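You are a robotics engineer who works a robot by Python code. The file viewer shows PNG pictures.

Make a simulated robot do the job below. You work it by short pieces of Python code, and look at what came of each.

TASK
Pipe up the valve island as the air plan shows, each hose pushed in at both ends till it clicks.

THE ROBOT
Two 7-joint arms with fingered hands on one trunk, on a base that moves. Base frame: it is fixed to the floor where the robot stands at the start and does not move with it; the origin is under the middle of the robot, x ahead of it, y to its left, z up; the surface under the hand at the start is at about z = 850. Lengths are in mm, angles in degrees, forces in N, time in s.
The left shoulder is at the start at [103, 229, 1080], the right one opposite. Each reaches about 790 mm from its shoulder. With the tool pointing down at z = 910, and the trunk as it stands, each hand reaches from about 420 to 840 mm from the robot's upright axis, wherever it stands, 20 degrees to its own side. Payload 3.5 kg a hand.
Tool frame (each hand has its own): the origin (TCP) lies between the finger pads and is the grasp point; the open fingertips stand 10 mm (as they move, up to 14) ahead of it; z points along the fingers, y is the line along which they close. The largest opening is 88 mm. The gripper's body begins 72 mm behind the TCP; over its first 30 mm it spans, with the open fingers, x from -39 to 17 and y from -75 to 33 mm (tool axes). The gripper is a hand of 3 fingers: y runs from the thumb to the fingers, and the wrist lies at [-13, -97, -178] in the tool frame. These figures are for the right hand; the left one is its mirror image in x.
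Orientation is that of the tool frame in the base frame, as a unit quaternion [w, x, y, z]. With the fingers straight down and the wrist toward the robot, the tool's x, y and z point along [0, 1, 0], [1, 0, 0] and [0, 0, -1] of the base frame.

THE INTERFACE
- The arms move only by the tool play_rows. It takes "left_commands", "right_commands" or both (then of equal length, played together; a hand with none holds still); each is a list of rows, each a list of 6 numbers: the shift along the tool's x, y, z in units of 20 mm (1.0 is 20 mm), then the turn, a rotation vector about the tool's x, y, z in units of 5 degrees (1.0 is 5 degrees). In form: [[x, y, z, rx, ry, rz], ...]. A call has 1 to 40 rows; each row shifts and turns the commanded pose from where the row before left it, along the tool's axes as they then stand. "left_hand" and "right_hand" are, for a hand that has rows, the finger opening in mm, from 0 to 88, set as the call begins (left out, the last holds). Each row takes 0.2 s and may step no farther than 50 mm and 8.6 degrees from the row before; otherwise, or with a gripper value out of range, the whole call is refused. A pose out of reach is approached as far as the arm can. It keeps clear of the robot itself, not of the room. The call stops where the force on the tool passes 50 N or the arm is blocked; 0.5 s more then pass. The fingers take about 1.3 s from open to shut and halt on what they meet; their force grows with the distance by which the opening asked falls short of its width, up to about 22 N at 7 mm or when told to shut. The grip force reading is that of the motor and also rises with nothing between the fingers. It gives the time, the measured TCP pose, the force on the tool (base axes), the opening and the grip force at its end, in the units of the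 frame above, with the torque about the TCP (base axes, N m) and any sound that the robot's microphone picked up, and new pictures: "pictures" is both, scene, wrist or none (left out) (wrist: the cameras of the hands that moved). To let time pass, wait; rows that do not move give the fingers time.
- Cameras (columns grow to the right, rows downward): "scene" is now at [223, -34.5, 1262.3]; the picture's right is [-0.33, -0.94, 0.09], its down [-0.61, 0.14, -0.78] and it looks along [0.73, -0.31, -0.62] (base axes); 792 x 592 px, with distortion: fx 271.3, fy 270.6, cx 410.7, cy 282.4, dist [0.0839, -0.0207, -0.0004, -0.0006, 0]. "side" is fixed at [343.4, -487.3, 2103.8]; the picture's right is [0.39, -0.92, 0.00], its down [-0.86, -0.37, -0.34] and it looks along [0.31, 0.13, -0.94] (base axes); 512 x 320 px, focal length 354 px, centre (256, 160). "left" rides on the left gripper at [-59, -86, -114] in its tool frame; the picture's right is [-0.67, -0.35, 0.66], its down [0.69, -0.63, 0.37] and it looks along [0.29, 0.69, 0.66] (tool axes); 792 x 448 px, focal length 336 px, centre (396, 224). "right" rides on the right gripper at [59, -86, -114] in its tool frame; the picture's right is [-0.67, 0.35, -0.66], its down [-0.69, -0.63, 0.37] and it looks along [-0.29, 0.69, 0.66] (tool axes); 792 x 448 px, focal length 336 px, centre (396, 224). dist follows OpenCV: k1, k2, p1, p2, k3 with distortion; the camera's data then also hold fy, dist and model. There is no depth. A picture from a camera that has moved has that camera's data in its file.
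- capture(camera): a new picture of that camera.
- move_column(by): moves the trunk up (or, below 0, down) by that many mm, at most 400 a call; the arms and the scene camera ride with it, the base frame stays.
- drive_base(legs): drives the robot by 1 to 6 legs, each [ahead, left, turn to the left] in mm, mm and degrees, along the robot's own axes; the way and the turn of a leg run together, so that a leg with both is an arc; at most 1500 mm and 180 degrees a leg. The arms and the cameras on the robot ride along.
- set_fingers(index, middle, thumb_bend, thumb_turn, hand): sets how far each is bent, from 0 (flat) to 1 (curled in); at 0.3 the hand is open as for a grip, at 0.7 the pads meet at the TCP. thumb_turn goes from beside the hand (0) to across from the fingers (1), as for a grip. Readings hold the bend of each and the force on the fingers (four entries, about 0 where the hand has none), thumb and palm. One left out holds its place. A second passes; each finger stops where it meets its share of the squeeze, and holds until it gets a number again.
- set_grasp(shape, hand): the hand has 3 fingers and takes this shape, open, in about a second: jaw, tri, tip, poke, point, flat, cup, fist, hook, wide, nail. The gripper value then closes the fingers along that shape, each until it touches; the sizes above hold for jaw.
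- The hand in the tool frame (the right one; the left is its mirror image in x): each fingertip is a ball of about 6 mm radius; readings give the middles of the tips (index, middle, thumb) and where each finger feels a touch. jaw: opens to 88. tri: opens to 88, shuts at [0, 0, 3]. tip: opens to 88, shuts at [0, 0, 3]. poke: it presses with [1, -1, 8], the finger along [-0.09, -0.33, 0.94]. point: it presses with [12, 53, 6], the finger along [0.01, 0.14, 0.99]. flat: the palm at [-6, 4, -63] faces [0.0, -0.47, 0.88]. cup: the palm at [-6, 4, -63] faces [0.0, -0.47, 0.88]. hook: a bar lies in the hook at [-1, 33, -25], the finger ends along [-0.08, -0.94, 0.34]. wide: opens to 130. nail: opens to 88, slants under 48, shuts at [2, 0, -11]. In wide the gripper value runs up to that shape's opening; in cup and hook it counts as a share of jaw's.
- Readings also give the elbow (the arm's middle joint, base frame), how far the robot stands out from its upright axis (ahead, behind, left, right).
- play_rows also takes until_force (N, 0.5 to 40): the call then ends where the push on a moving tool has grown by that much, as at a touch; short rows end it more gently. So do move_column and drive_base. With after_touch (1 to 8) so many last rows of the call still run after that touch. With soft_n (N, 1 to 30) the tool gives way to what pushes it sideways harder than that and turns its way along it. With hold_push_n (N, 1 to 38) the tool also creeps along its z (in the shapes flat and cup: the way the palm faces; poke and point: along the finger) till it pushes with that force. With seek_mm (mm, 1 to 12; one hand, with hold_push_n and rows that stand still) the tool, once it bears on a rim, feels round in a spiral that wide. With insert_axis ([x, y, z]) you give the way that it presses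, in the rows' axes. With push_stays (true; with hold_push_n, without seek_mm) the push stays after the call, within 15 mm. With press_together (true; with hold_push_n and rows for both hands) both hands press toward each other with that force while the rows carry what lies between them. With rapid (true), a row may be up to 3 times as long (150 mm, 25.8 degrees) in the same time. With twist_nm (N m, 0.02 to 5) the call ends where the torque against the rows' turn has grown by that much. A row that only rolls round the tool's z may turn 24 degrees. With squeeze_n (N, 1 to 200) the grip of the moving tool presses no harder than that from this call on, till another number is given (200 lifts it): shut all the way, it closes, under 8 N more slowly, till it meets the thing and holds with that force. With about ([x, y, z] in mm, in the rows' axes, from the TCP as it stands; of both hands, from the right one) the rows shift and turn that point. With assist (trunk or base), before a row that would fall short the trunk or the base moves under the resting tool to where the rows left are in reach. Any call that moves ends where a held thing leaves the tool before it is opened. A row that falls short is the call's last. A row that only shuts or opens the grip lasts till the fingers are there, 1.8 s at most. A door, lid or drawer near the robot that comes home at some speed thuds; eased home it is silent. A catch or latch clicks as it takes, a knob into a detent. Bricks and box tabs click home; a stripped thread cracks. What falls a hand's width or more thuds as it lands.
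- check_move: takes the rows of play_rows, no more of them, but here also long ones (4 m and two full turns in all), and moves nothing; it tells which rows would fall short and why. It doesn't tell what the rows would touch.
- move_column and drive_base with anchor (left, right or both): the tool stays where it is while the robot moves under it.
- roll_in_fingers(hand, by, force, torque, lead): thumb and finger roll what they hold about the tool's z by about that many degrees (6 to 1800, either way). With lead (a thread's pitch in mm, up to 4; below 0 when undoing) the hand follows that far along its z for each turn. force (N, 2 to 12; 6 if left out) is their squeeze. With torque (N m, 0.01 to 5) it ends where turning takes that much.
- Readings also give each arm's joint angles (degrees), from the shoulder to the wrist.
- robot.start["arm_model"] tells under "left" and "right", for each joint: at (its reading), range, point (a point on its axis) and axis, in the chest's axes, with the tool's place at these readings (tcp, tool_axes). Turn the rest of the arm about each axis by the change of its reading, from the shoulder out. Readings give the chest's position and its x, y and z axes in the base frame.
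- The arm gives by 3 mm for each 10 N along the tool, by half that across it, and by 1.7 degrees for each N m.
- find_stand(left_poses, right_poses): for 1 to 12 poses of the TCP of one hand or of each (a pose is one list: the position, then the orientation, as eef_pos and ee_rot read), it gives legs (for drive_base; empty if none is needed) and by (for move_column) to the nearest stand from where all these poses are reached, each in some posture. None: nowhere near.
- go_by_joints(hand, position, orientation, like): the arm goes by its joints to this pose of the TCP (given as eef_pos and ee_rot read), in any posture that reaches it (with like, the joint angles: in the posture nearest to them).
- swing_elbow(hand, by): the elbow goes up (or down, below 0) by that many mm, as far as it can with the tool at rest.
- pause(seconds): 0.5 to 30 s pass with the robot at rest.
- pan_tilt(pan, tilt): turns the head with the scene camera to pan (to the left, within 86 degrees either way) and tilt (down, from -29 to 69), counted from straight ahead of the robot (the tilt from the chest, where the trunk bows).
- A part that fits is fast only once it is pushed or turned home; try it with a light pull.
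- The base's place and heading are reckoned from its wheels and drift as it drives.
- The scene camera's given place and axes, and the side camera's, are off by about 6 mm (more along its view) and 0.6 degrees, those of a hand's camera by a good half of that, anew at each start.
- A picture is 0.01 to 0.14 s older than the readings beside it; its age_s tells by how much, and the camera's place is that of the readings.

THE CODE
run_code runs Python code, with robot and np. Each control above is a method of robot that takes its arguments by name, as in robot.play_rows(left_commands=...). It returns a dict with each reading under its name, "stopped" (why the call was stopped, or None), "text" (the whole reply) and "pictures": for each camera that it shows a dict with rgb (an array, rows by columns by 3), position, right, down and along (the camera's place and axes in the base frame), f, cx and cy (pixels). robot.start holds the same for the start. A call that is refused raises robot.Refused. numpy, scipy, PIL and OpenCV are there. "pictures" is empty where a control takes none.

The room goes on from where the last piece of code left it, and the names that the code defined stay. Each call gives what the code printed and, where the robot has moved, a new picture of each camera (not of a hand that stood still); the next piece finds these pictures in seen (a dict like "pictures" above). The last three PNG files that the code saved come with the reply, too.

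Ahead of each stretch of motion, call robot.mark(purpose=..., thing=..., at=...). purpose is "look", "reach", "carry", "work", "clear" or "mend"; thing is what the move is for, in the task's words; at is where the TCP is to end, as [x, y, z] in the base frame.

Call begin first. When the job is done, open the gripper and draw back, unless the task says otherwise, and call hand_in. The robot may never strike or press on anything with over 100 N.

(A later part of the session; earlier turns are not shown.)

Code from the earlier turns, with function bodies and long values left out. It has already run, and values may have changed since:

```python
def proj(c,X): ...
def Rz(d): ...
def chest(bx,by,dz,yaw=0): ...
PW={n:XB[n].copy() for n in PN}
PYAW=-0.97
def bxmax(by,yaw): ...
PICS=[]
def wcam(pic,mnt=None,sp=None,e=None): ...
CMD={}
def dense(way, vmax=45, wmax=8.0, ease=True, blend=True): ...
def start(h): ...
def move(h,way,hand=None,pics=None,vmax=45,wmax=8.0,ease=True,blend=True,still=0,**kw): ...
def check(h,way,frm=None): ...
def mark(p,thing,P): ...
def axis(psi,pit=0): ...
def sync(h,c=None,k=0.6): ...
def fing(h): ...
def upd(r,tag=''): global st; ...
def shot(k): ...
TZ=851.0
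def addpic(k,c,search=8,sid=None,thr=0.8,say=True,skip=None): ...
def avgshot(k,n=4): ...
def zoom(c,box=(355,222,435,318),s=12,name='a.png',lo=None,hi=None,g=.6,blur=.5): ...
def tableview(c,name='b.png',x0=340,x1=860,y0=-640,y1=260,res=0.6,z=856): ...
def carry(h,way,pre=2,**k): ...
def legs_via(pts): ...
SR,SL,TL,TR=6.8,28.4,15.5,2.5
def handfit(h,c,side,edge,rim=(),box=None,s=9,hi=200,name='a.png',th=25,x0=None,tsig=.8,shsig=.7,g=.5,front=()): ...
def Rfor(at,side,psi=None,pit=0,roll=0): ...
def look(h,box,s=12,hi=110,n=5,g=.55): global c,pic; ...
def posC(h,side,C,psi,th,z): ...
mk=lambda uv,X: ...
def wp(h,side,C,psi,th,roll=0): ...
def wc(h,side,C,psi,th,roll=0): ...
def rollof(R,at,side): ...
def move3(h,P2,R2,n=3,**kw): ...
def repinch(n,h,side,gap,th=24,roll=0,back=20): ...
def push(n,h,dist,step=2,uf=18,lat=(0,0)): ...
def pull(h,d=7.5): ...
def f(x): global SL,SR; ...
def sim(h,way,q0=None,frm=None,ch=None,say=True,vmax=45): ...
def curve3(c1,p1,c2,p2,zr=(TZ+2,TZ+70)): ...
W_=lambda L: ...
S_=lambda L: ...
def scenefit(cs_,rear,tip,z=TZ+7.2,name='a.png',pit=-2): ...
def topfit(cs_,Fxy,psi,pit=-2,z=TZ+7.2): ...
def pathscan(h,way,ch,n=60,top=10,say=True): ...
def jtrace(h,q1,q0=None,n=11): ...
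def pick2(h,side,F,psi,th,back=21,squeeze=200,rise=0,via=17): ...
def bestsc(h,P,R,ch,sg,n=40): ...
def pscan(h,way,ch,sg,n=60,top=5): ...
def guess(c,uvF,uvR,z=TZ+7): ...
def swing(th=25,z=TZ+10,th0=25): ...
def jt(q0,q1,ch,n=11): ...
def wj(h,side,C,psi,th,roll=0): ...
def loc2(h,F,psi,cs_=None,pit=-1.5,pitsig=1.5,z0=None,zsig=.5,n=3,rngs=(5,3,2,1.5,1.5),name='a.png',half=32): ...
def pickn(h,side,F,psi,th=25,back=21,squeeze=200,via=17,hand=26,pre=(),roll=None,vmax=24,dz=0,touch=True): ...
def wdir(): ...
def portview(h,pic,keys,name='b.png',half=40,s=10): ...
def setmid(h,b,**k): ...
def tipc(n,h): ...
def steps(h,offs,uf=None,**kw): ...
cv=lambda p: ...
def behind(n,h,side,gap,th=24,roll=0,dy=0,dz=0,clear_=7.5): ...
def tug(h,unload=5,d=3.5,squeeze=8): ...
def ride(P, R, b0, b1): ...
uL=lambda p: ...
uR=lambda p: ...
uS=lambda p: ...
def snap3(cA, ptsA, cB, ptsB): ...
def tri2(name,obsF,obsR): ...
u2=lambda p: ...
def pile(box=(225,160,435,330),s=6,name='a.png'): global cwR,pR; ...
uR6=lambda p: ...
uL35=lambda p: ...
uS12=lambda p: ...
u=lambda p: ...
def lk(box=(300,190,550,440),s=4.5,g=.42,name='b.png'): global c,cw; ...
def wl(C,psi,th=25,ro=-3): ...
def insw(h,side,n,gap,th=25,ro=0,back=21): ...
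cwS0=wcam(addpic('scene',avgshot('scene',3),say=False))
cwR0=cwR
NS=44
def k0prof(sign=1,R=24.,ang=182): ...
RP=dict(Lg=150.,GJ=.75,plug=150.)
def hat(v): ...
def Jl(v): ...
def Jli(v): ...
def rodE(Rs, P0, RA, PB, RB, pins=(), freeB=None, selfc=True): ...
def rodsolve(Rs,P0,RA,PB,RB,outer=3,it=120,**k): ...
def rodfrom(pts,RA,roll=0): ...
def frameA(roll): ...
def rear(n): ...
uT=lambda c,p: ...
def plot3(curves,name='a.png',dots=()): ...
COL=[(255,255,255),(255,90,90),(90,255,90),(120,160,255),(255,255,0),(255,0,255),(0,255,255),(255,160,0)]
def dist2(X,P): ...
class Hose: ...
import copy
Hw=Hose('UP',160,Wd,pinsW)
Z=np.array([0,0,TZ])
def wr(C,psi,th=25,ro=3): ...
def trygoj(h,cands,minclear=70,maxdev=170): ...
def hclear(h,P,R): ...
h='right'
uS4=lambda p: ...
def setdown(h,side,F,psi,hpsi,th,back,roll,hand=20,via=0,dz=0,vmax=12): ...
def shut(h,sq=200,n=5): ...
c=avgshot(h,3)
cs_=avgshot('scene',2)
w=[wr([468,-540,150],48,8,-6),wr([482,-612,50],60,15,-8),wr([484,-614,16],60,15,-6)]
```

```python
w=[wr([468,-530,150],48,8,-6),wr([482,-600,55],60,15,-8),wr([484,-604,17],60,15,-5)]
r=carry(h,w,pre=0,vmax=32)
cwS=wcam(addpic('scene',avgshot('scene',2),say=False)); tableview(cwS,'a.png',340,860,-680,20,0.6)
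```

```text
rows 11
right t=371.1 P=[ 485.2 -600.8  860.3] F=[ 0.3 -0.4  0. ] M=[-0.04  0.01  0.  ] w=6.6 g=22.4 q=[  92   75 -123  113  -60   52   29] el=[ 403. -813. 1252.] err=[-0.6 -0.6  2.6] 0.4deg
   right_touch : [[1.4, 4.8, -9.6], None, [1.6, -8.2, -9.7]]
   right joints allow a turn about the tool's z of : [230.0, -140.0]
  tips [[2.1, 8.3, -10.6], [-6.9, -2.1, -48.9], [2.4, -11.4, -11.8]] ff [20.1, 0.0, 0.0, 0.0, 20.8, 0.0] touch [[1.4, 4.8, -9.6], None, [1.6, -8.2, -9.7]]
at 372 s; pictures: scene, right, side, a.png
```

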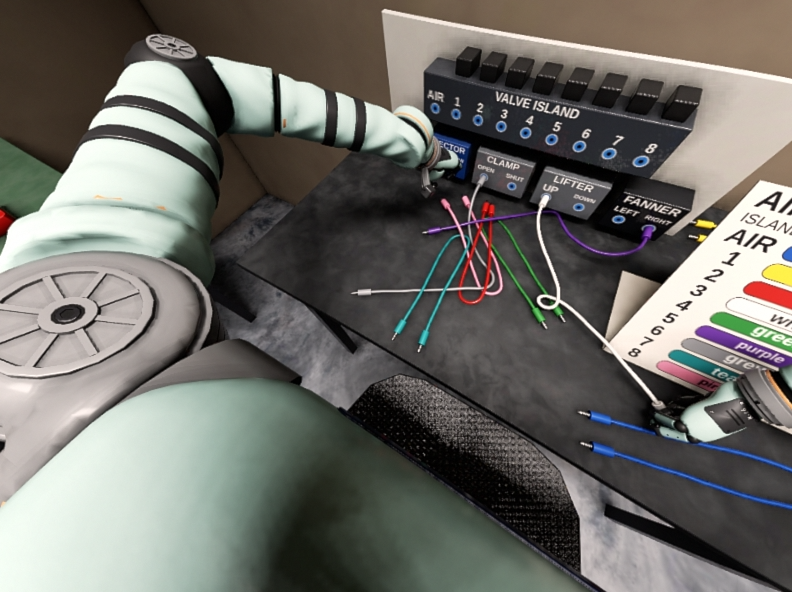

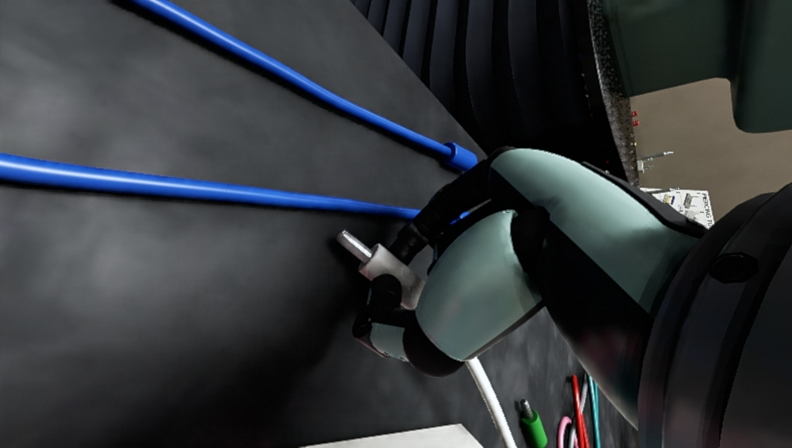

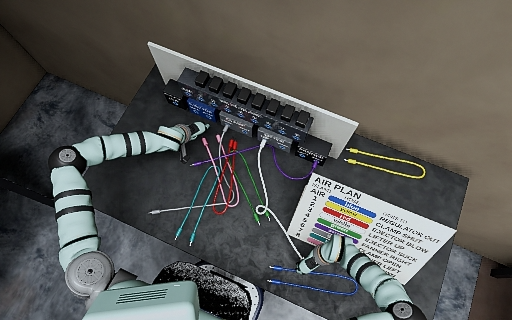

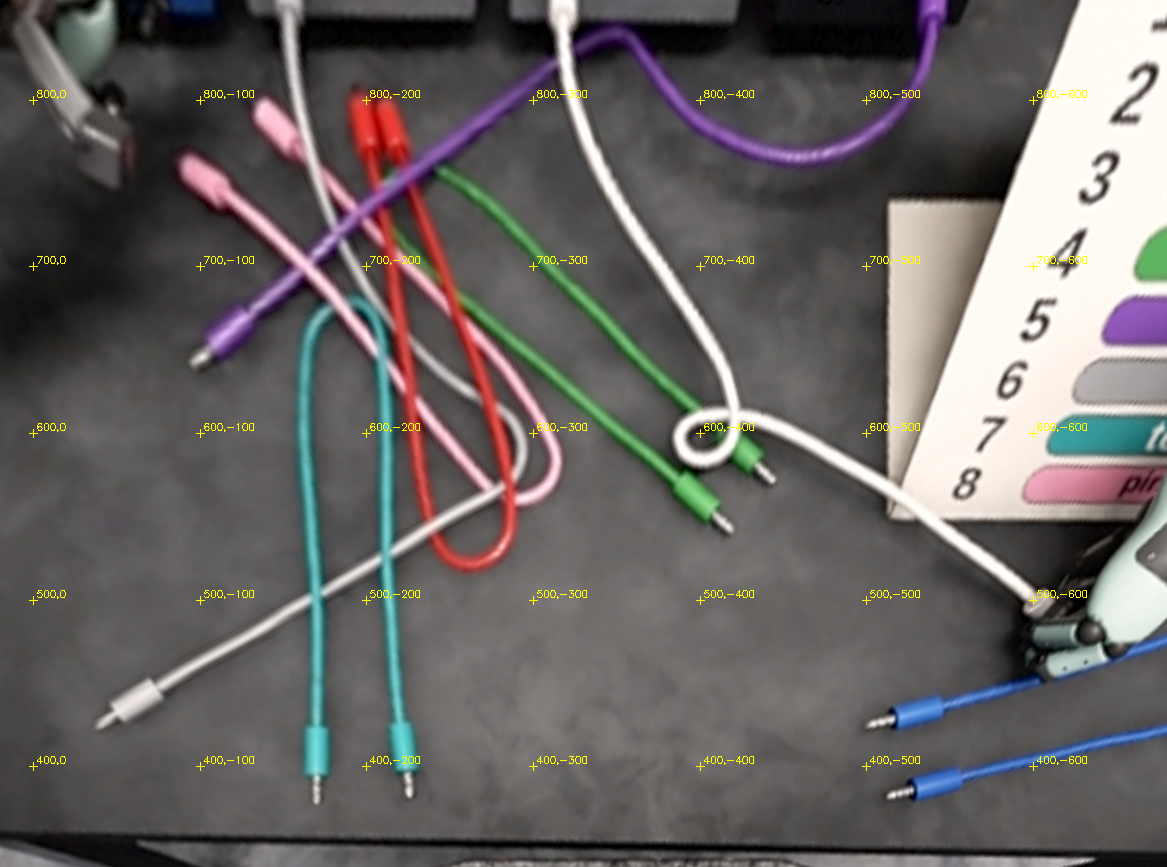

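```python
def benddir(H):
    # moment the grip puts on the hose end, in the plug's level frame; roll of the pinch axis that leaves no moment about it
    M=-H.M[-1]*RP['Lg']**3/1e3; Mp=Rz(-PYAW)@M; ro=np.degrees(np.arctan2(-Mp[1],Mp[2])); ro=(ro+90)%180-90; return Mp.round(1),round(ro)
Hc=copy.deepcopy(Hw)
for P,psi in [([495,-230,190],180),([470,-400,195],205),([492,-592,17],240)]: Hc.go(P+Z,psi)
out=[(Hc.X,(120,120,120))]
R3=rear('3')+[-16,0,0]
res={}
for i,(nm,path) in enumerate([('ccw',[([520,-420,150],270),([640,-250,190],330),(R3-Z,359)]),('cw',[([500,-400,170],180),([600,-200,190],70),(R3-Z,-1)])]):
  H=copy.deepcopy(Hc)
  for P,psi in path: X=H.go(P+Z,psi,free=False); out.append((X,tuple(int(v*.45) for v in COL[i+1])))
  print(nm,round(H.E,4),benddir(H)); out.append((X,COL[i+1])); res[nm]=H
  for ro in (-45,45):
      H2=copy.deepcopy(H); H2.go(R3,path[-1][1],roll=ro,free=False); print('   roll',ro,round(H2.E,4),benddir(H2))
plot3(out)
```

```text
ccw 0.0142 (array([  2.7, -50.5,  15.6]), 73)
   roll -45 0.0151 (array([  9.2, -53.2,  17.5]), 72)
   roll 45 0.0143 (array([ -4. , -48.2,  14.9]), 73)
cw 0.0429 (array([ 35.9, -51.9,  27.8]), 62)
   roll -45 0.0491 (array([ 42.6, -48.8,  22.7]), 65)
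   roll 45 0.0376 (array([ 29.6, -54.5,  31.3]), 60)
at 372 s; pictures: a.png
```

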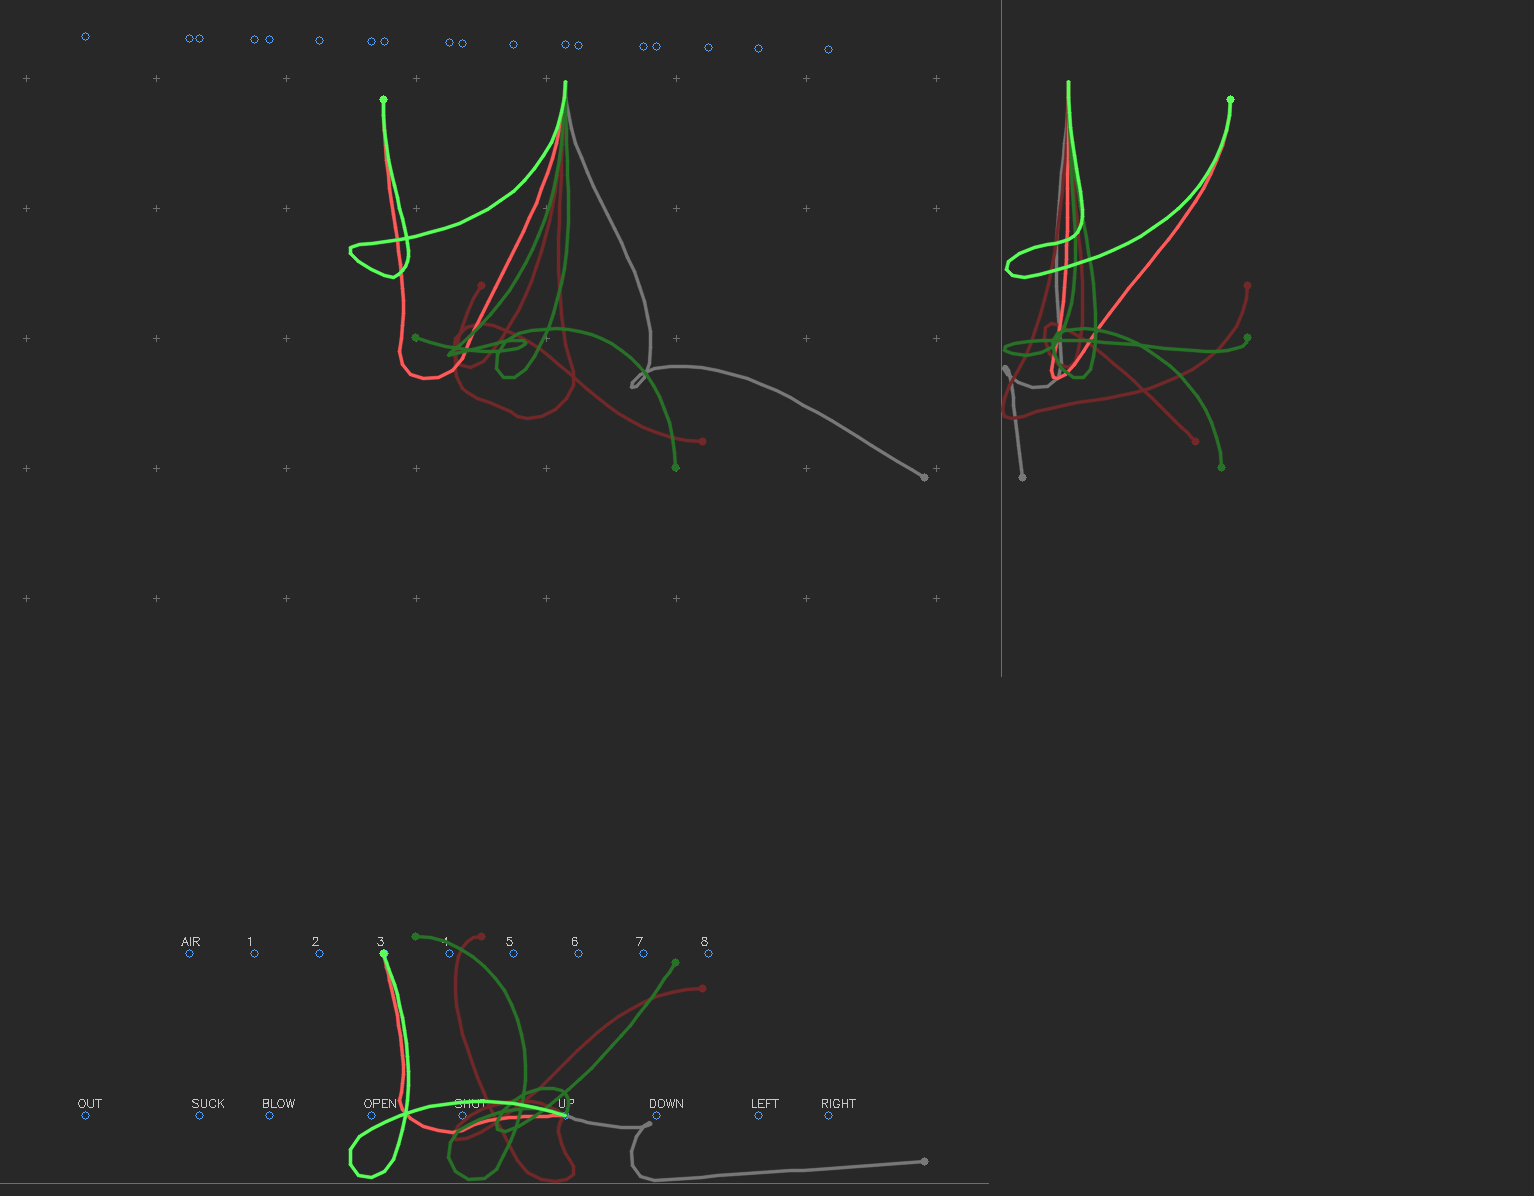

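```python
def insrev(h,side,n,gap,th=-25,ro=0,back=14): return wp(h,side,PW[n]+Rz(PYAW)@[-gap-back-TL,0,0],PYAW+180,th,ro)
for by,yaw in [(-347,0),(-200,0),(-100,0),(0,0),(-200,20),(-100,20),(-300,25)]:
    bx=bxmax(by,yaw); ch=chest(bx,by,130,yaw); s_=[]
    for th,ro in [(-25,0),(-25,-30),(-25,-60),(-40,-30)]:
        o=pscan('right',[insrev('right',1,'3',40,th,ro),insrev('right',1,'3',-15,th,ro)],ch,1,n=50,top=3); s_.append((round(o[0]),None if o[1] is None else o[1].round().astype(int).tolist()))
    print(by,yaw,round(bx),s_)
```

```text
-347 0 156 [(-999, None), (-999, None), (-115, [110, 5, -106, 45, -78, 54, -25]), (-999, None)]
-200 0 159 [(-146, [87, -15, -18, 30, 109, 141, -102]), (15, [106, 20, -95, 63, -119, 91, -35]), (38, [94, 35, -82, 79, -114, 65, -21]), (31, [107, 19, -98, 72, -132, 90, -14])]
-100 0 161 [(20, [111, 19, -110, 66, -130, 109, -50]), (41, [108, 37, -102, 81, -115, 82, -32]), (49, [100, 50, -98, 89, -97, 51, -24]), (32, [107, 37, -103, 89, -132, 84, -10])]
0 0 163 [(32, [112, 35, -115, 82, -130, 101, -44]), (36, [111, 51, -111, 90, -110, 72, -34]), (49, [97, 64, -98, 92, -90, 50, -39]), (21, [48, -2, 3, 97, 108, 139, -118])]
-200 20 137 [(24, [114, 28, -123, 69, -116, 107, -41]), (34, [112, 48, -113, 87, -109, 80, -18]), (45, [95, 65, -95, 99, -111, 56, -5]), (35, [109, 47, -110, 93, -129, 87, 1])]
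-100 20 139 [(12, [55, -11, 20, 88, 58, 141, -145]), (36, [97, 68, -94, 100, -128, 92, -27]), (39, [60, 76, -53, 105, -123, 74, -26]), (22, [99, 66, -100, 107, -142, 93, -7])]
-300 25 130 [(-113, [78, -12, 22, 42, 62, 145, -113]), (31, [113, 36, -116, 72, -102, 81, -20]), (49, [95, 55, -92, 90, -115, 61, 0]), (24, [100, 38, -95, 78, -140, 102, -9])]
at 372 s; pictures: none, as the robot has not moved
```

```python
h='left'; CMD.pop(h,None); sync(h,shot(h),1.0)
Fp,psp,pip=loc2(h,[756,-92,858],58,cwS,rngs=(9,5,3,2,1.5),pit=-4,pitsig=3)
C=Fp-13*axis(psp); C[2]=TZ+9.5
w=[wp(h,-1,C+[0,0,20],psp,15,-3),wp(h,-1,C,psp,15,-3),wl([706,-160,22],50,15),wl([680,-182,24],35,15),wl([643,-192,18],15,15)]; sim(h,w)
```

```text
plug [757.1 -93.8 857.7] psi 51.4 pit -8.0 cam shifts [0.1 0.  0.1 0.1]
0 q [ 65  59 -75  86  65 -38  24] minscore 54 lim 54 arm 169 hand 43 body 299
1 q [ 57  56 -66  83  64 -41  19] minscore 61 lim 61 arm 145 hand 23 body 293
2 q [ 44  48 -46  97  56 -62  26] minscore 47 lim 47 arm 135 hand 29 body 271
3 q [ 34  40 -31  99  66 -70   1] minscore 45 lim 45 arm 94 hand 36 body 233
4 q [ 26  26 -13 100  80 -90 -26] minscore 44 lim 44 arm 45 hand 31 body 161
at 372 s; pictures: a.png
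```

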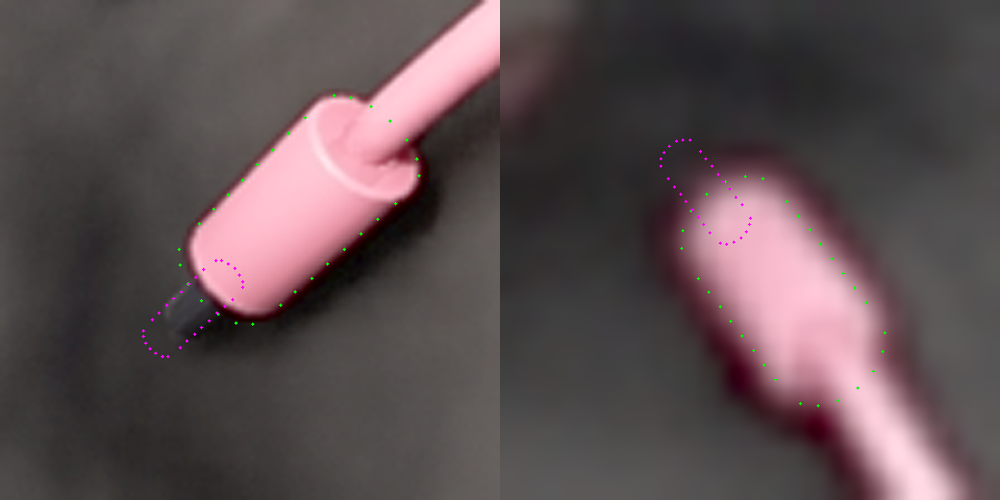

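```python
mark('mend','pink hose, hooked over purple and teal',wp(h,-1,C,psp,15,-3)[0])
r=setdown(h,-1,Fp,54,54,15,12,-3,hand=24,via=18,vmax=22)
r=shut(h)
```

```text
left t=373.3 P=[ 754.1 -101.6  851.3] F=[ 0.6 -0.4  0.6] M=[ 0.   -0.01 -0.02] w=23.3 g=0.1 q=[ 74  59 -93  86  55 -30  42] el=[ 445.   84. 1168.] err=[ 0.2 -0.5 -0.5] 0.1deg
   right_touch : [[1.7, 5.2, -8.8], None, [1.8, -7.8, -9.9]]
   left joints allow a turn about the tool's z of : [0.0, -140.0]
left t=374.9 P=[ 753.4 -100.7  847.2] F=[-0.4  0.1  0.9] M=[-0.03  0.03  0.  ] w=23.3 g=0.0 q=[ 73  58 -93  85  54 -30  42] el=[ 444.   79. 1165.] err=[-0.5  0.4  3.4] 0.2deg
  STOPPED: stopped in row 5 (left hand): the force on the tool changed by as much as was asked; the commanded pose now lies on the row's line, as far along as the tool got
   left_touch : [None, None, [-5.7, -14.9, -5.6]]
   right_touch : [[2.2, 4.9, -8.3], None, [1.7, -7.7, -10.1]]
   left joints allow a turn about the tool's z of : [0.0, -140.0]
   stopped in row 5 (left hand) : the force on the tool changed by as much as was asked; the commanded pose now lies on the row's line, as far along as the tool got
  pinch height 6.7 tips [7.3, 35.8, 5.9]
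left t=376.7 P=[ 753.4 -100.8  846.7] F=[ 0.3  0.1 -0.1] M=[ 0.01 -0.05  0.  ] w=7.5 g=10.0 q=[ 73  58 -93  85  54 -30  42] el=[ 444.   80. 1163.] err=[-0.7 -0.1 -0.9] 0.2deg
   left_mean force : [-0.03, 0.02, 0.59]
   left_touch : [[-2.1, 5.6, -12.1], None, [-1.5, -7.5, -14.0]]
   right_mean force : [0.19, 0.13, 0.01]
   right_touch : [[2.3, 5.0, -8.5], None, [2.2, -7.5, -10.4]]
   left joints allow a turn about the tool's z of : [0.0, -140.0]
  tips [[-2.9, 7.8, -10.7], [7.4, -3.3, -47.0], [-2.1, -12.3, -12.4]] ff [7.2, 0.1, 0.1, 0.0, 7.3, 0.0] touch [[-2.1, 5.6, -12.1], None, [-1.5, -7.5, -14.0]]
at 377 s; pictures: scene, left, side
```

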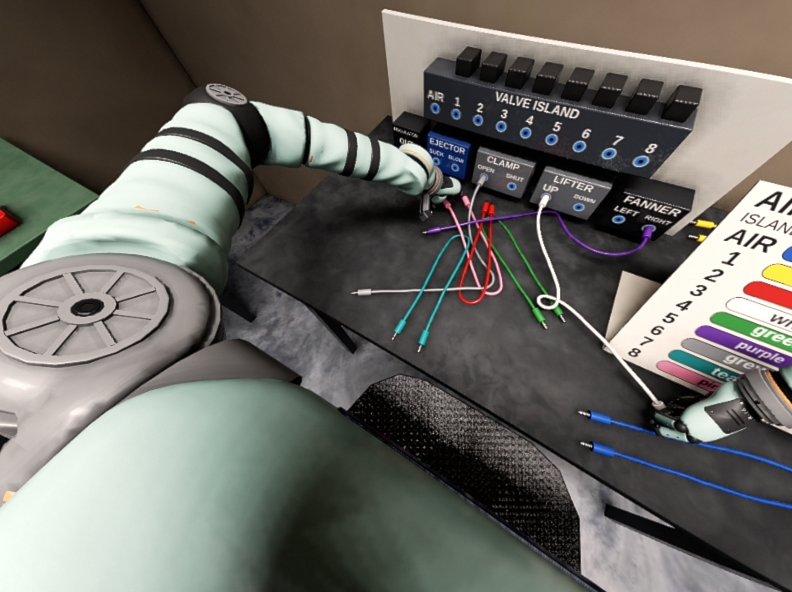

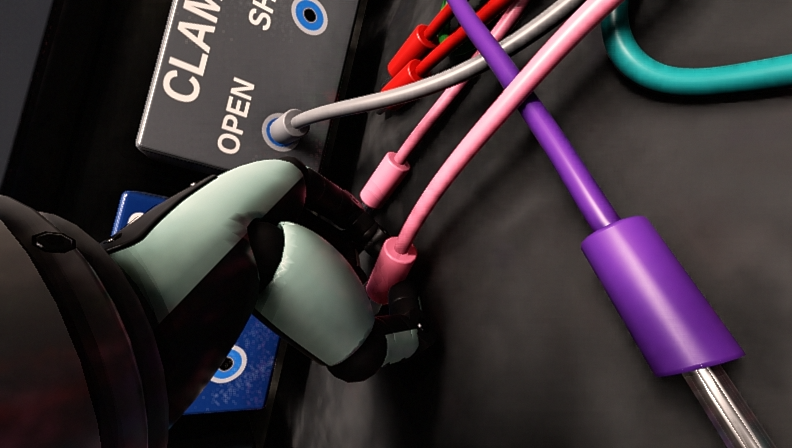

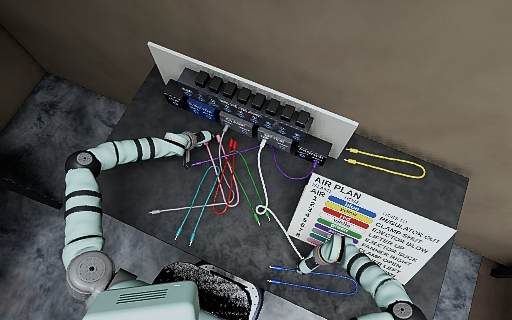

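```python
mark('mend','pink hose, fed back off purple and teal',wl([643,-192,18],15,15)[0])
r=carry(h,[wl([730,-128,30],54,15),wl([700,-163,37],50,15),wl([676,-184,30],38,15)],vmax=14)
cwS=wcam(addpic('scene',avgshot('scene',2),say=False)); tableview(cwS,'a.png',380,860,-480,-20,0.45)
```

```text
rows 12
left t=379.9 P=[ 680.3 -183.4  870.7] F=[-0.3 -0.6 -0.5] M=[-0.02  0.   -0.01] w=0.0 g=15.8 q=[ 74  61 -91 104  50 -35  41] el=[ 439.   88. 1175.] err=[-0.1 -0.7 -0.1] 0.1deg
   left_touch : [None, [7.4, 0.6, -27.0], None]
   right_touch : [[1.8, 5.0, -9.1], None, [0.9, -7.5, -9.4]]
   left joints allow a turn about the tool's z of : [10.0, -150.0]
  tips [[-3.8, 0.7, -11.3], [6.4, -1.5, -50.2], [-2.1, -7.2, -12.2]] ff [0.1, 3.3, 0.0, 0.0, 0.1, 0.1] touch [None, [7.4, 0.6, -27.0], None]
at 380 s; pictures: scene, left, side, a.png
```

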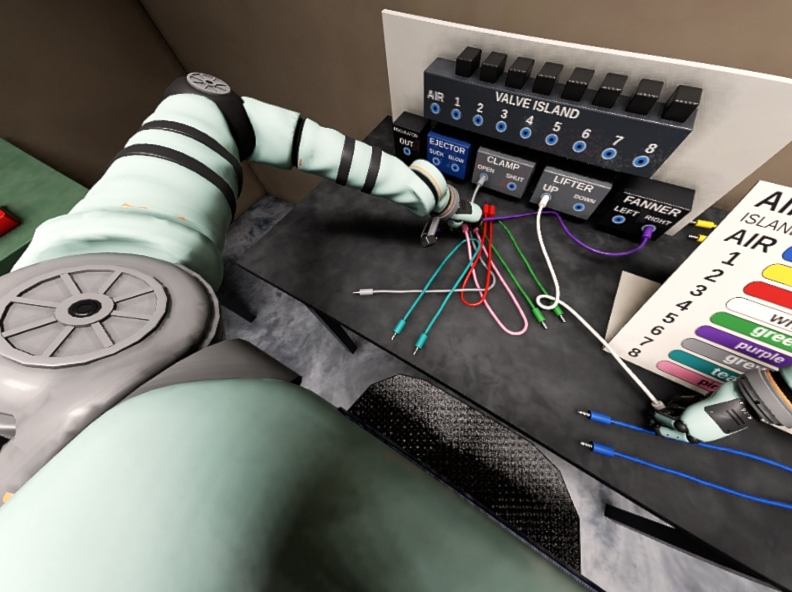

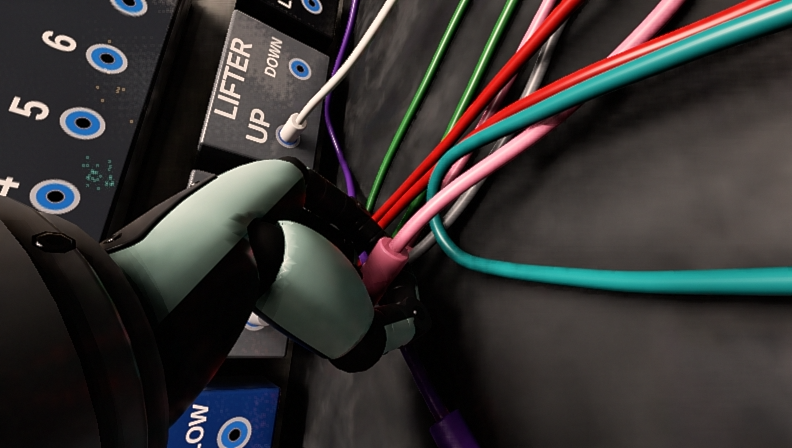

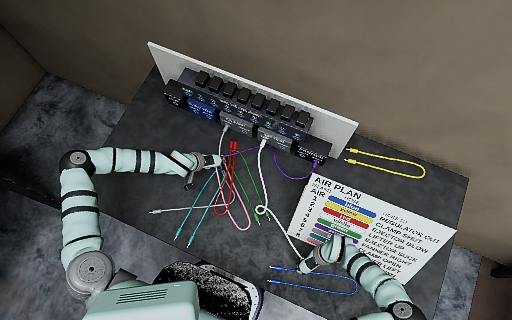

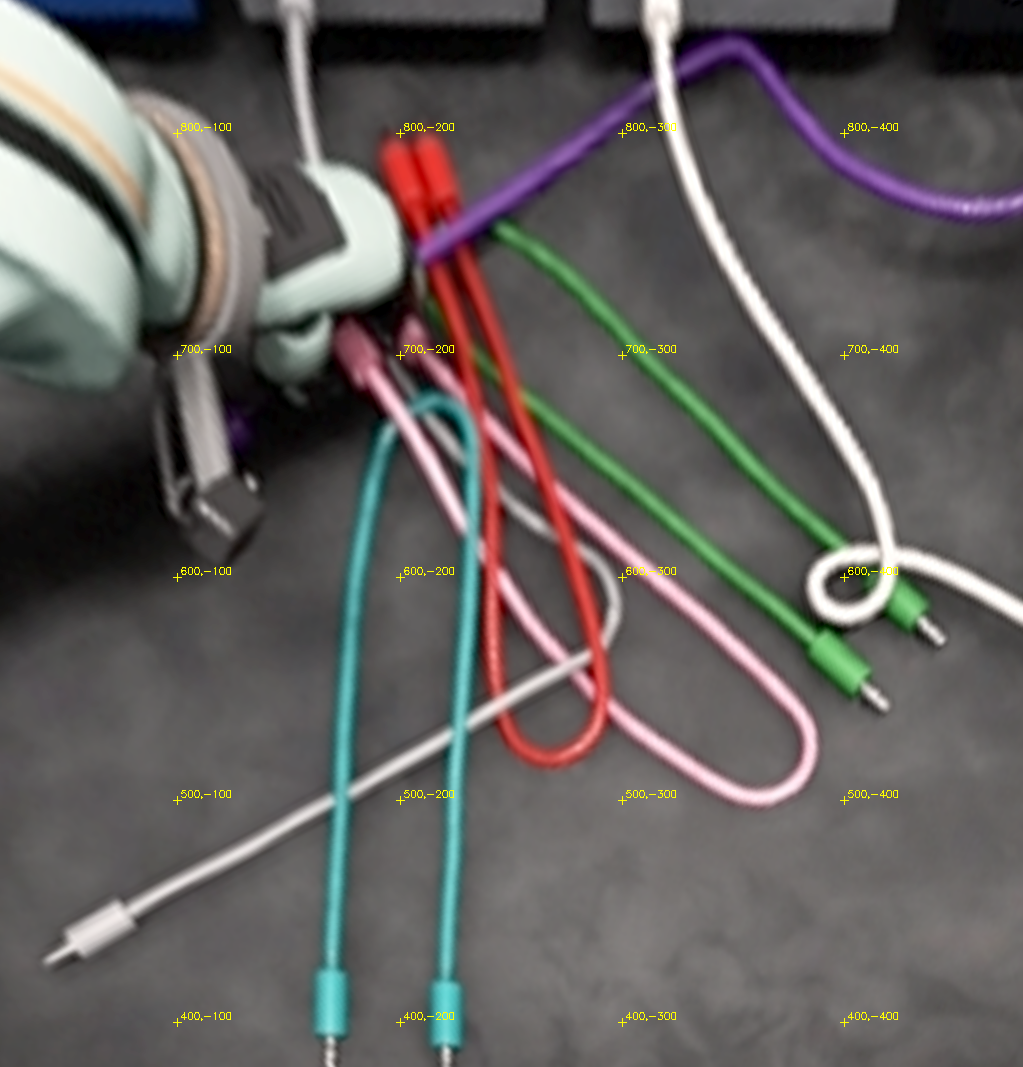

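```python
r=move(h,[wl([655,-200,25],26,15),wl([630,-206,21],14,15)],vmax=10); fing(h)
cwS=wcam(addpic('scene',avgshot('scene',2),say=False)); tableview(cwS,'a.png',380,860,-480,-20,0.45); lk((300,130,620,400),4)
```

```text
left t=384.4 P=[ 635.4 -206.   862.5] F=[ 1.4 -0.1 -0.7] M=[ 0.01 -0.03  0.  ] w=0.0 g=14.9 q=[  87   60 -111  106   58  -11   13] el=[ 453.   73. 1218.] err=[0.8 0.6 0.7] 0.3deg
   left_touch : [None, [7.8, -0.3, -27.7], None]
   right_touch : [[2.1, 5.5, -9.0], None, [1.3, -8.7, -10.3]]
   left joints allow a turn about the tool's z of : [0.0, -160.0]
  tips [[-3.8, 0.7, -11.3], [6.4, -1.5, -50.2], [-2.1, -6.7, -10.6]] ff [0.1, 2.6, 0.1, 0.0, 0.1, 0.1] touch [None, [7.8, -0.3, -27.7], None]
PIN [ 630.6 -205.8   21.3]
at 385 s; pictures: scene, left, side, a.png, b.png
```

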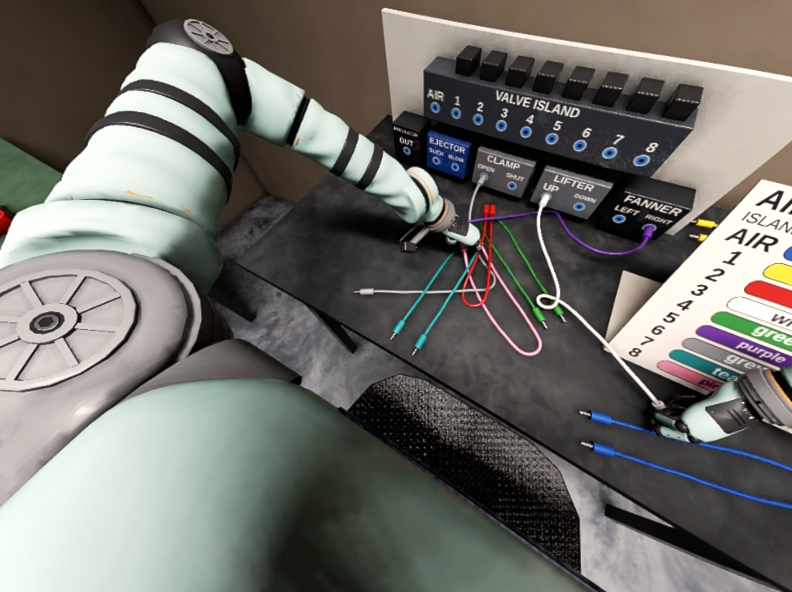

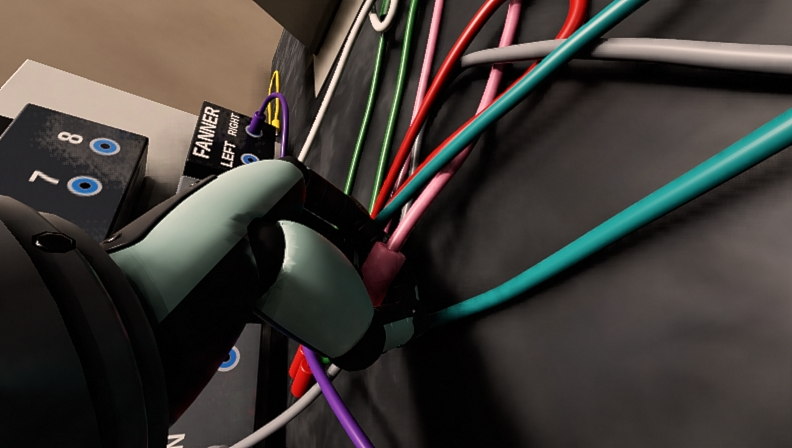

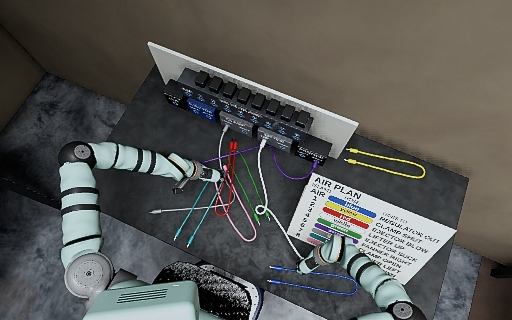

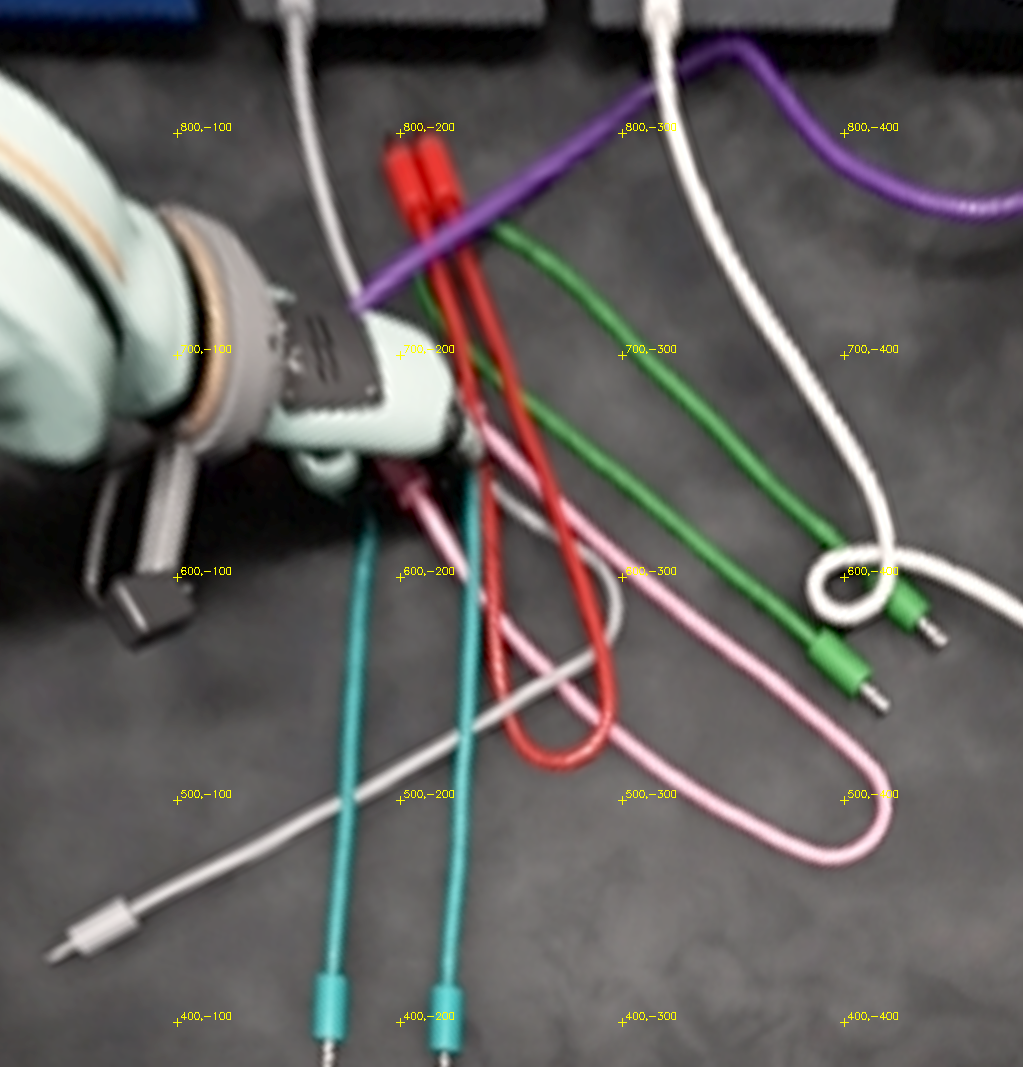

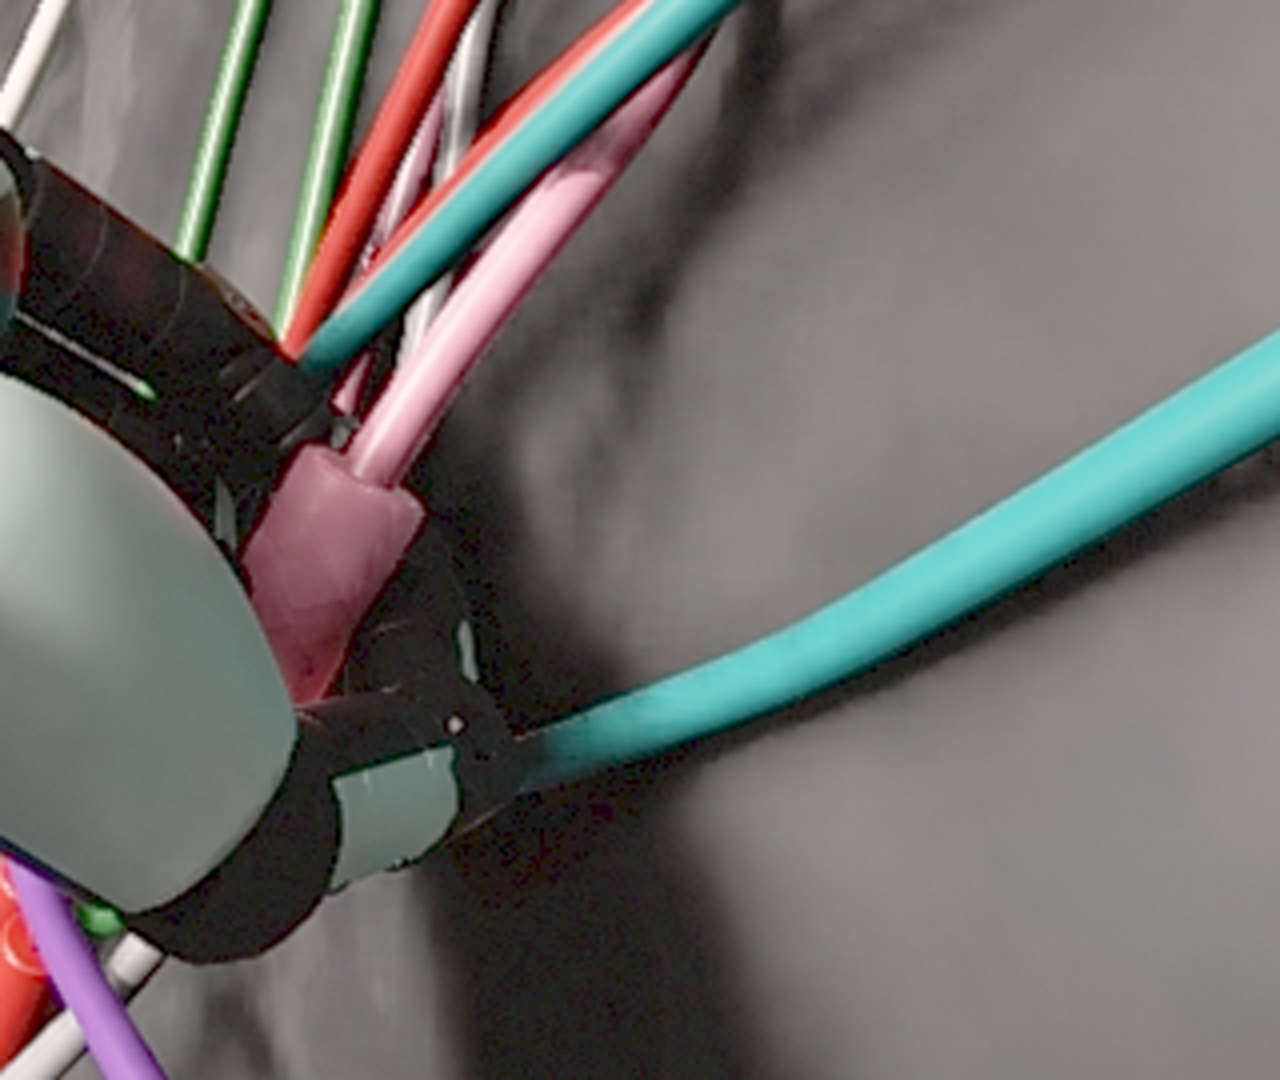

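```python
r=move(h,[wl([612,-213,18],2,15)],vmax=9); fing(h)
r=upd(robot.play_rows(left_commands=[[0]*6]*4,left_hand=24)); fing(h)
mark('clear','pink hose',wl([625,-190,70],20,15)[0])
r=move(h,[wl([614,-212,42],4,15),wl([630,-175,75],35,15)],vmax=22)
cwS=wcam(addpic('scene',avgshot('scene',3),say=False)); tableview(cwS,'a.png',380,860,-480,-20,0.45)
```

```text
left t=385.7 P=[ 616.1 -213.4  858.4] F=[ 0.6  1.1 -0.8] M=[ 0.   -0.02  0.04] w=0.0 g=15.7 q=[ 100   53 -131  105   56    8    6] el=[ 476.   32. 1261.] err=[-0.2  1.2 -0.4] 0.2deg
   left_touch : [None, [6.4, -2.3, -28.8], None]
   right_touch : [[1.8, 5.4, -8.4], None, [0.8, -8.4, -10.4]]
   left joints allow a turn about the tool's z of : [240.0, 0.0]
  tips [[-3.8, 0.7, -11.3], [6.4, -2.2, -49.8], [-2.1, -6.7, -10.6]] ff [0.0, 1.9, 0.1, 0.1, 0.0, 0.1] touch [None, [6.4, -2.3, -28.8], None]
  tips [[-2.5, 17.4, -11.3], [8.2, -3.1, -39.5], [-0.5, -19.9, -11.1]] ff [0.0, 0.1, 0.1, 0.1, 0.0, 0.1] touch None
left t=389.2 P=[ 634.1 -174.3  915.8] F=[0.3 0.1 0.1] M=[ 0.01  0.03 -0.02] w=25.3 g=0.0 q=[ 81  71 -96 118  51 -36  44] el=[ 416.  115. 1221.] err=[-0.4 -0.3 -0. ] 0.3deg
   right_touch : [[1.9, 4.9, -8.7], None, [1.2, -7.8, -9.9]]
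   left joints allow a turn about the tool's z of : [10.0, -100.0]
at 389 s; pictures: scene, left, side, a.png
```

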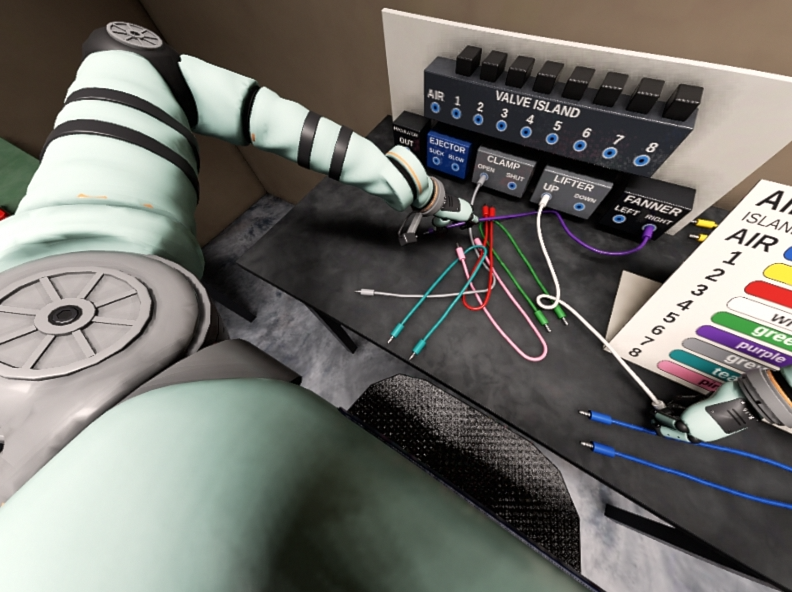

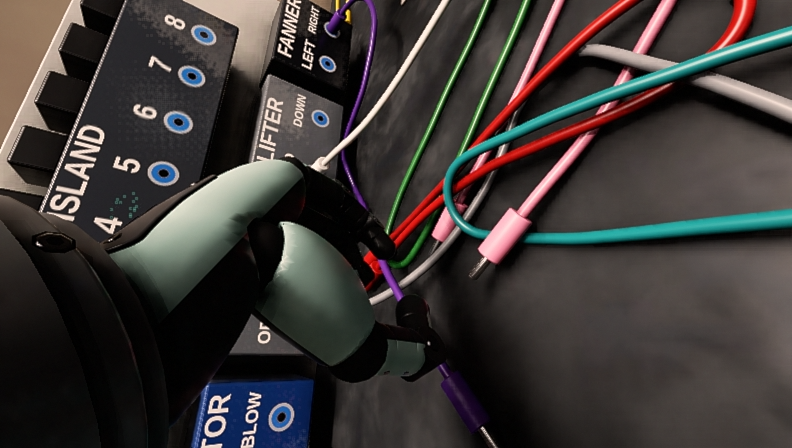

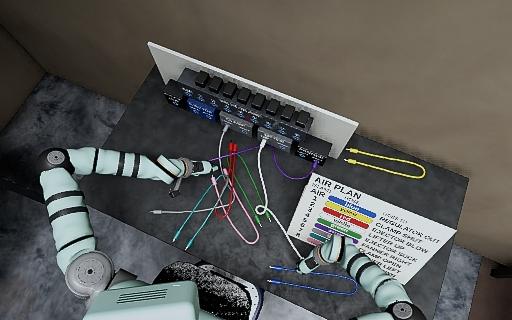

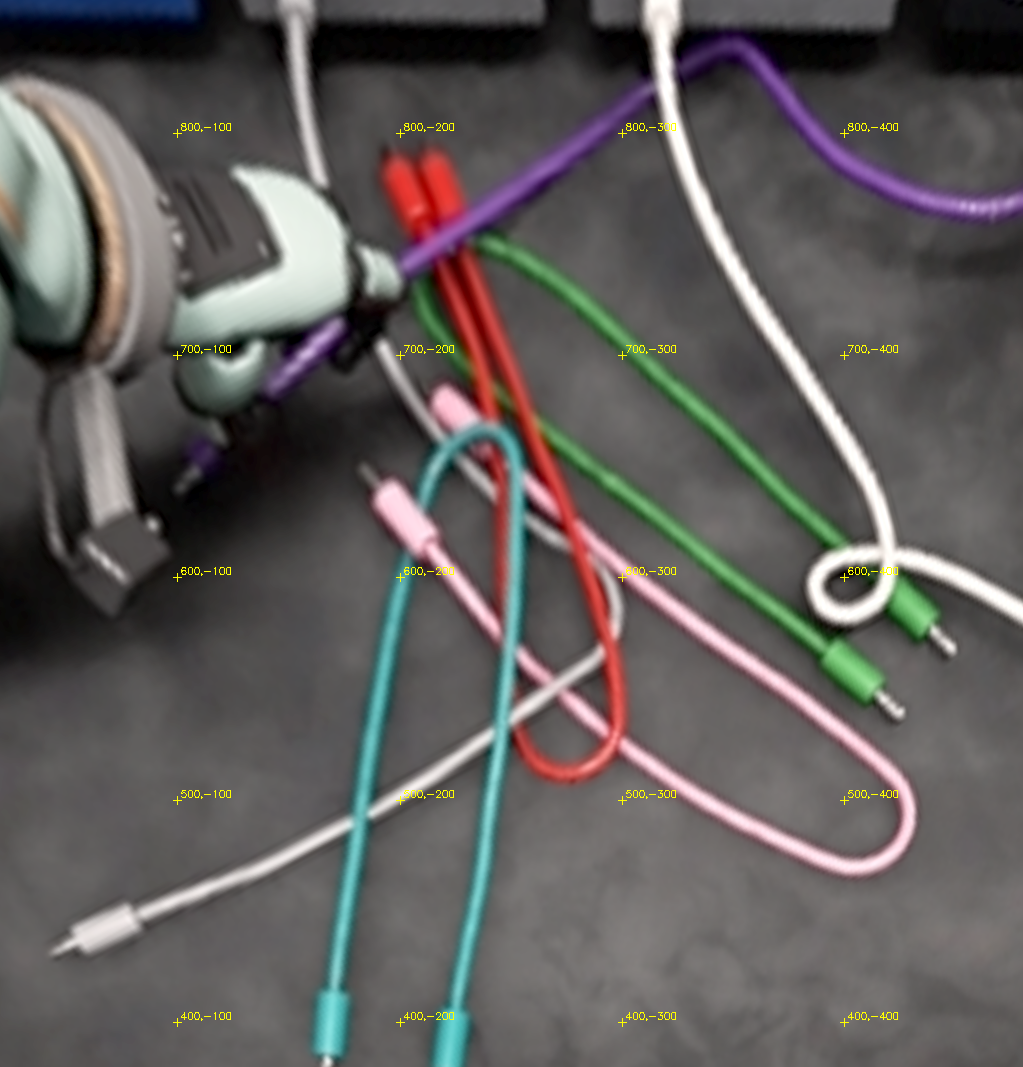

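```python
cwSa=cwS
uT2=lambda c,p:proj(c,np.array([[860-p[1]*.6,100-p[0]*.6,856.]]))[0]
# purple from the two earlier scene views (before and after the sidestep)
PICS_s=[p for p in PICS if p['k']=='scene']; 
pp=[(1060,110),(1020,138),(965,153),(900,142),(845,110),(805,68),(770,35),(730,42),(680,72),(620,115),(560,163),(500,213),(440,265),(392,308)]
Pp=snap3(cwS0,[uT2(cwS0,p) for p in pp],cwR0,[np.array(p)/5+[185,110] for p in [(790,1400),(780,1100),(772,900),(768,750),(755,620),(735,470),(730,430)]]) if False else None
Pd=np.array([[775,-515,50],[745,-495,46],[728,-455,40],[735,-410,34],[760,-375,26],[795,-352,16],[803,-335,14],[790,-305,14],[765,-255,18],[738,-205,22],[705,-165,14],[672,-130,7]],float)+Z
pinsP=[(NS,Pd[-1],(2e-5,np.ones(3))),(NS-8,Pd[-3],(2e-6,np.ones(3))),(NS//2,Pd[5],(1e-6,np.ones(3)))]
out=[]
for roll in (0,40,-40):
    Hp=Hose('RIGHT',roll,Pd,pinsP); print(roll,round(Hp.E,4),dist2(Hp.X,Pd).round()); out.append((Hp.X,(120,120,120)))
Hp=Hose('RIGHT',0,Pd,pinsP); Hp.grab(130); HP=[]
for i,path in enumerate([[([620,-170,130],135),([470,-290,110],140),([440,-330,10],140)],[([620,-170,130],135),([470,-330,110],165),([410,-400,10],175)],[([620,-170,130],130),([520,-280,110],110),([500,-330,10],100)]]):
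    H=copy.deepcopy(Hp)
    for P,psi in path: X=H.go(P+Z,psi,free=False); out.append((X,tuple(int(v*.45) for v in COL[i+1])))
    out.append((H.release(),COL[i+1])); HP.append(H)
plot3(out,dots=[(Pd,(255,255,0))])
```

```text
0 0.0271 [ 2.  0.  4.  9. 10. 14. 20. 11. 21. 27. 15.  3.]
40 0.0267 [ 2.  1.  6. 13. 17. 19. 20.  8. 19. 26. 15.  3.]
-40 0.0276 [ 2.  2.  1.  2.  7. 18. 16. 11. 25. 30. 17.  3.]
at 389 s; pictures: a.png
```

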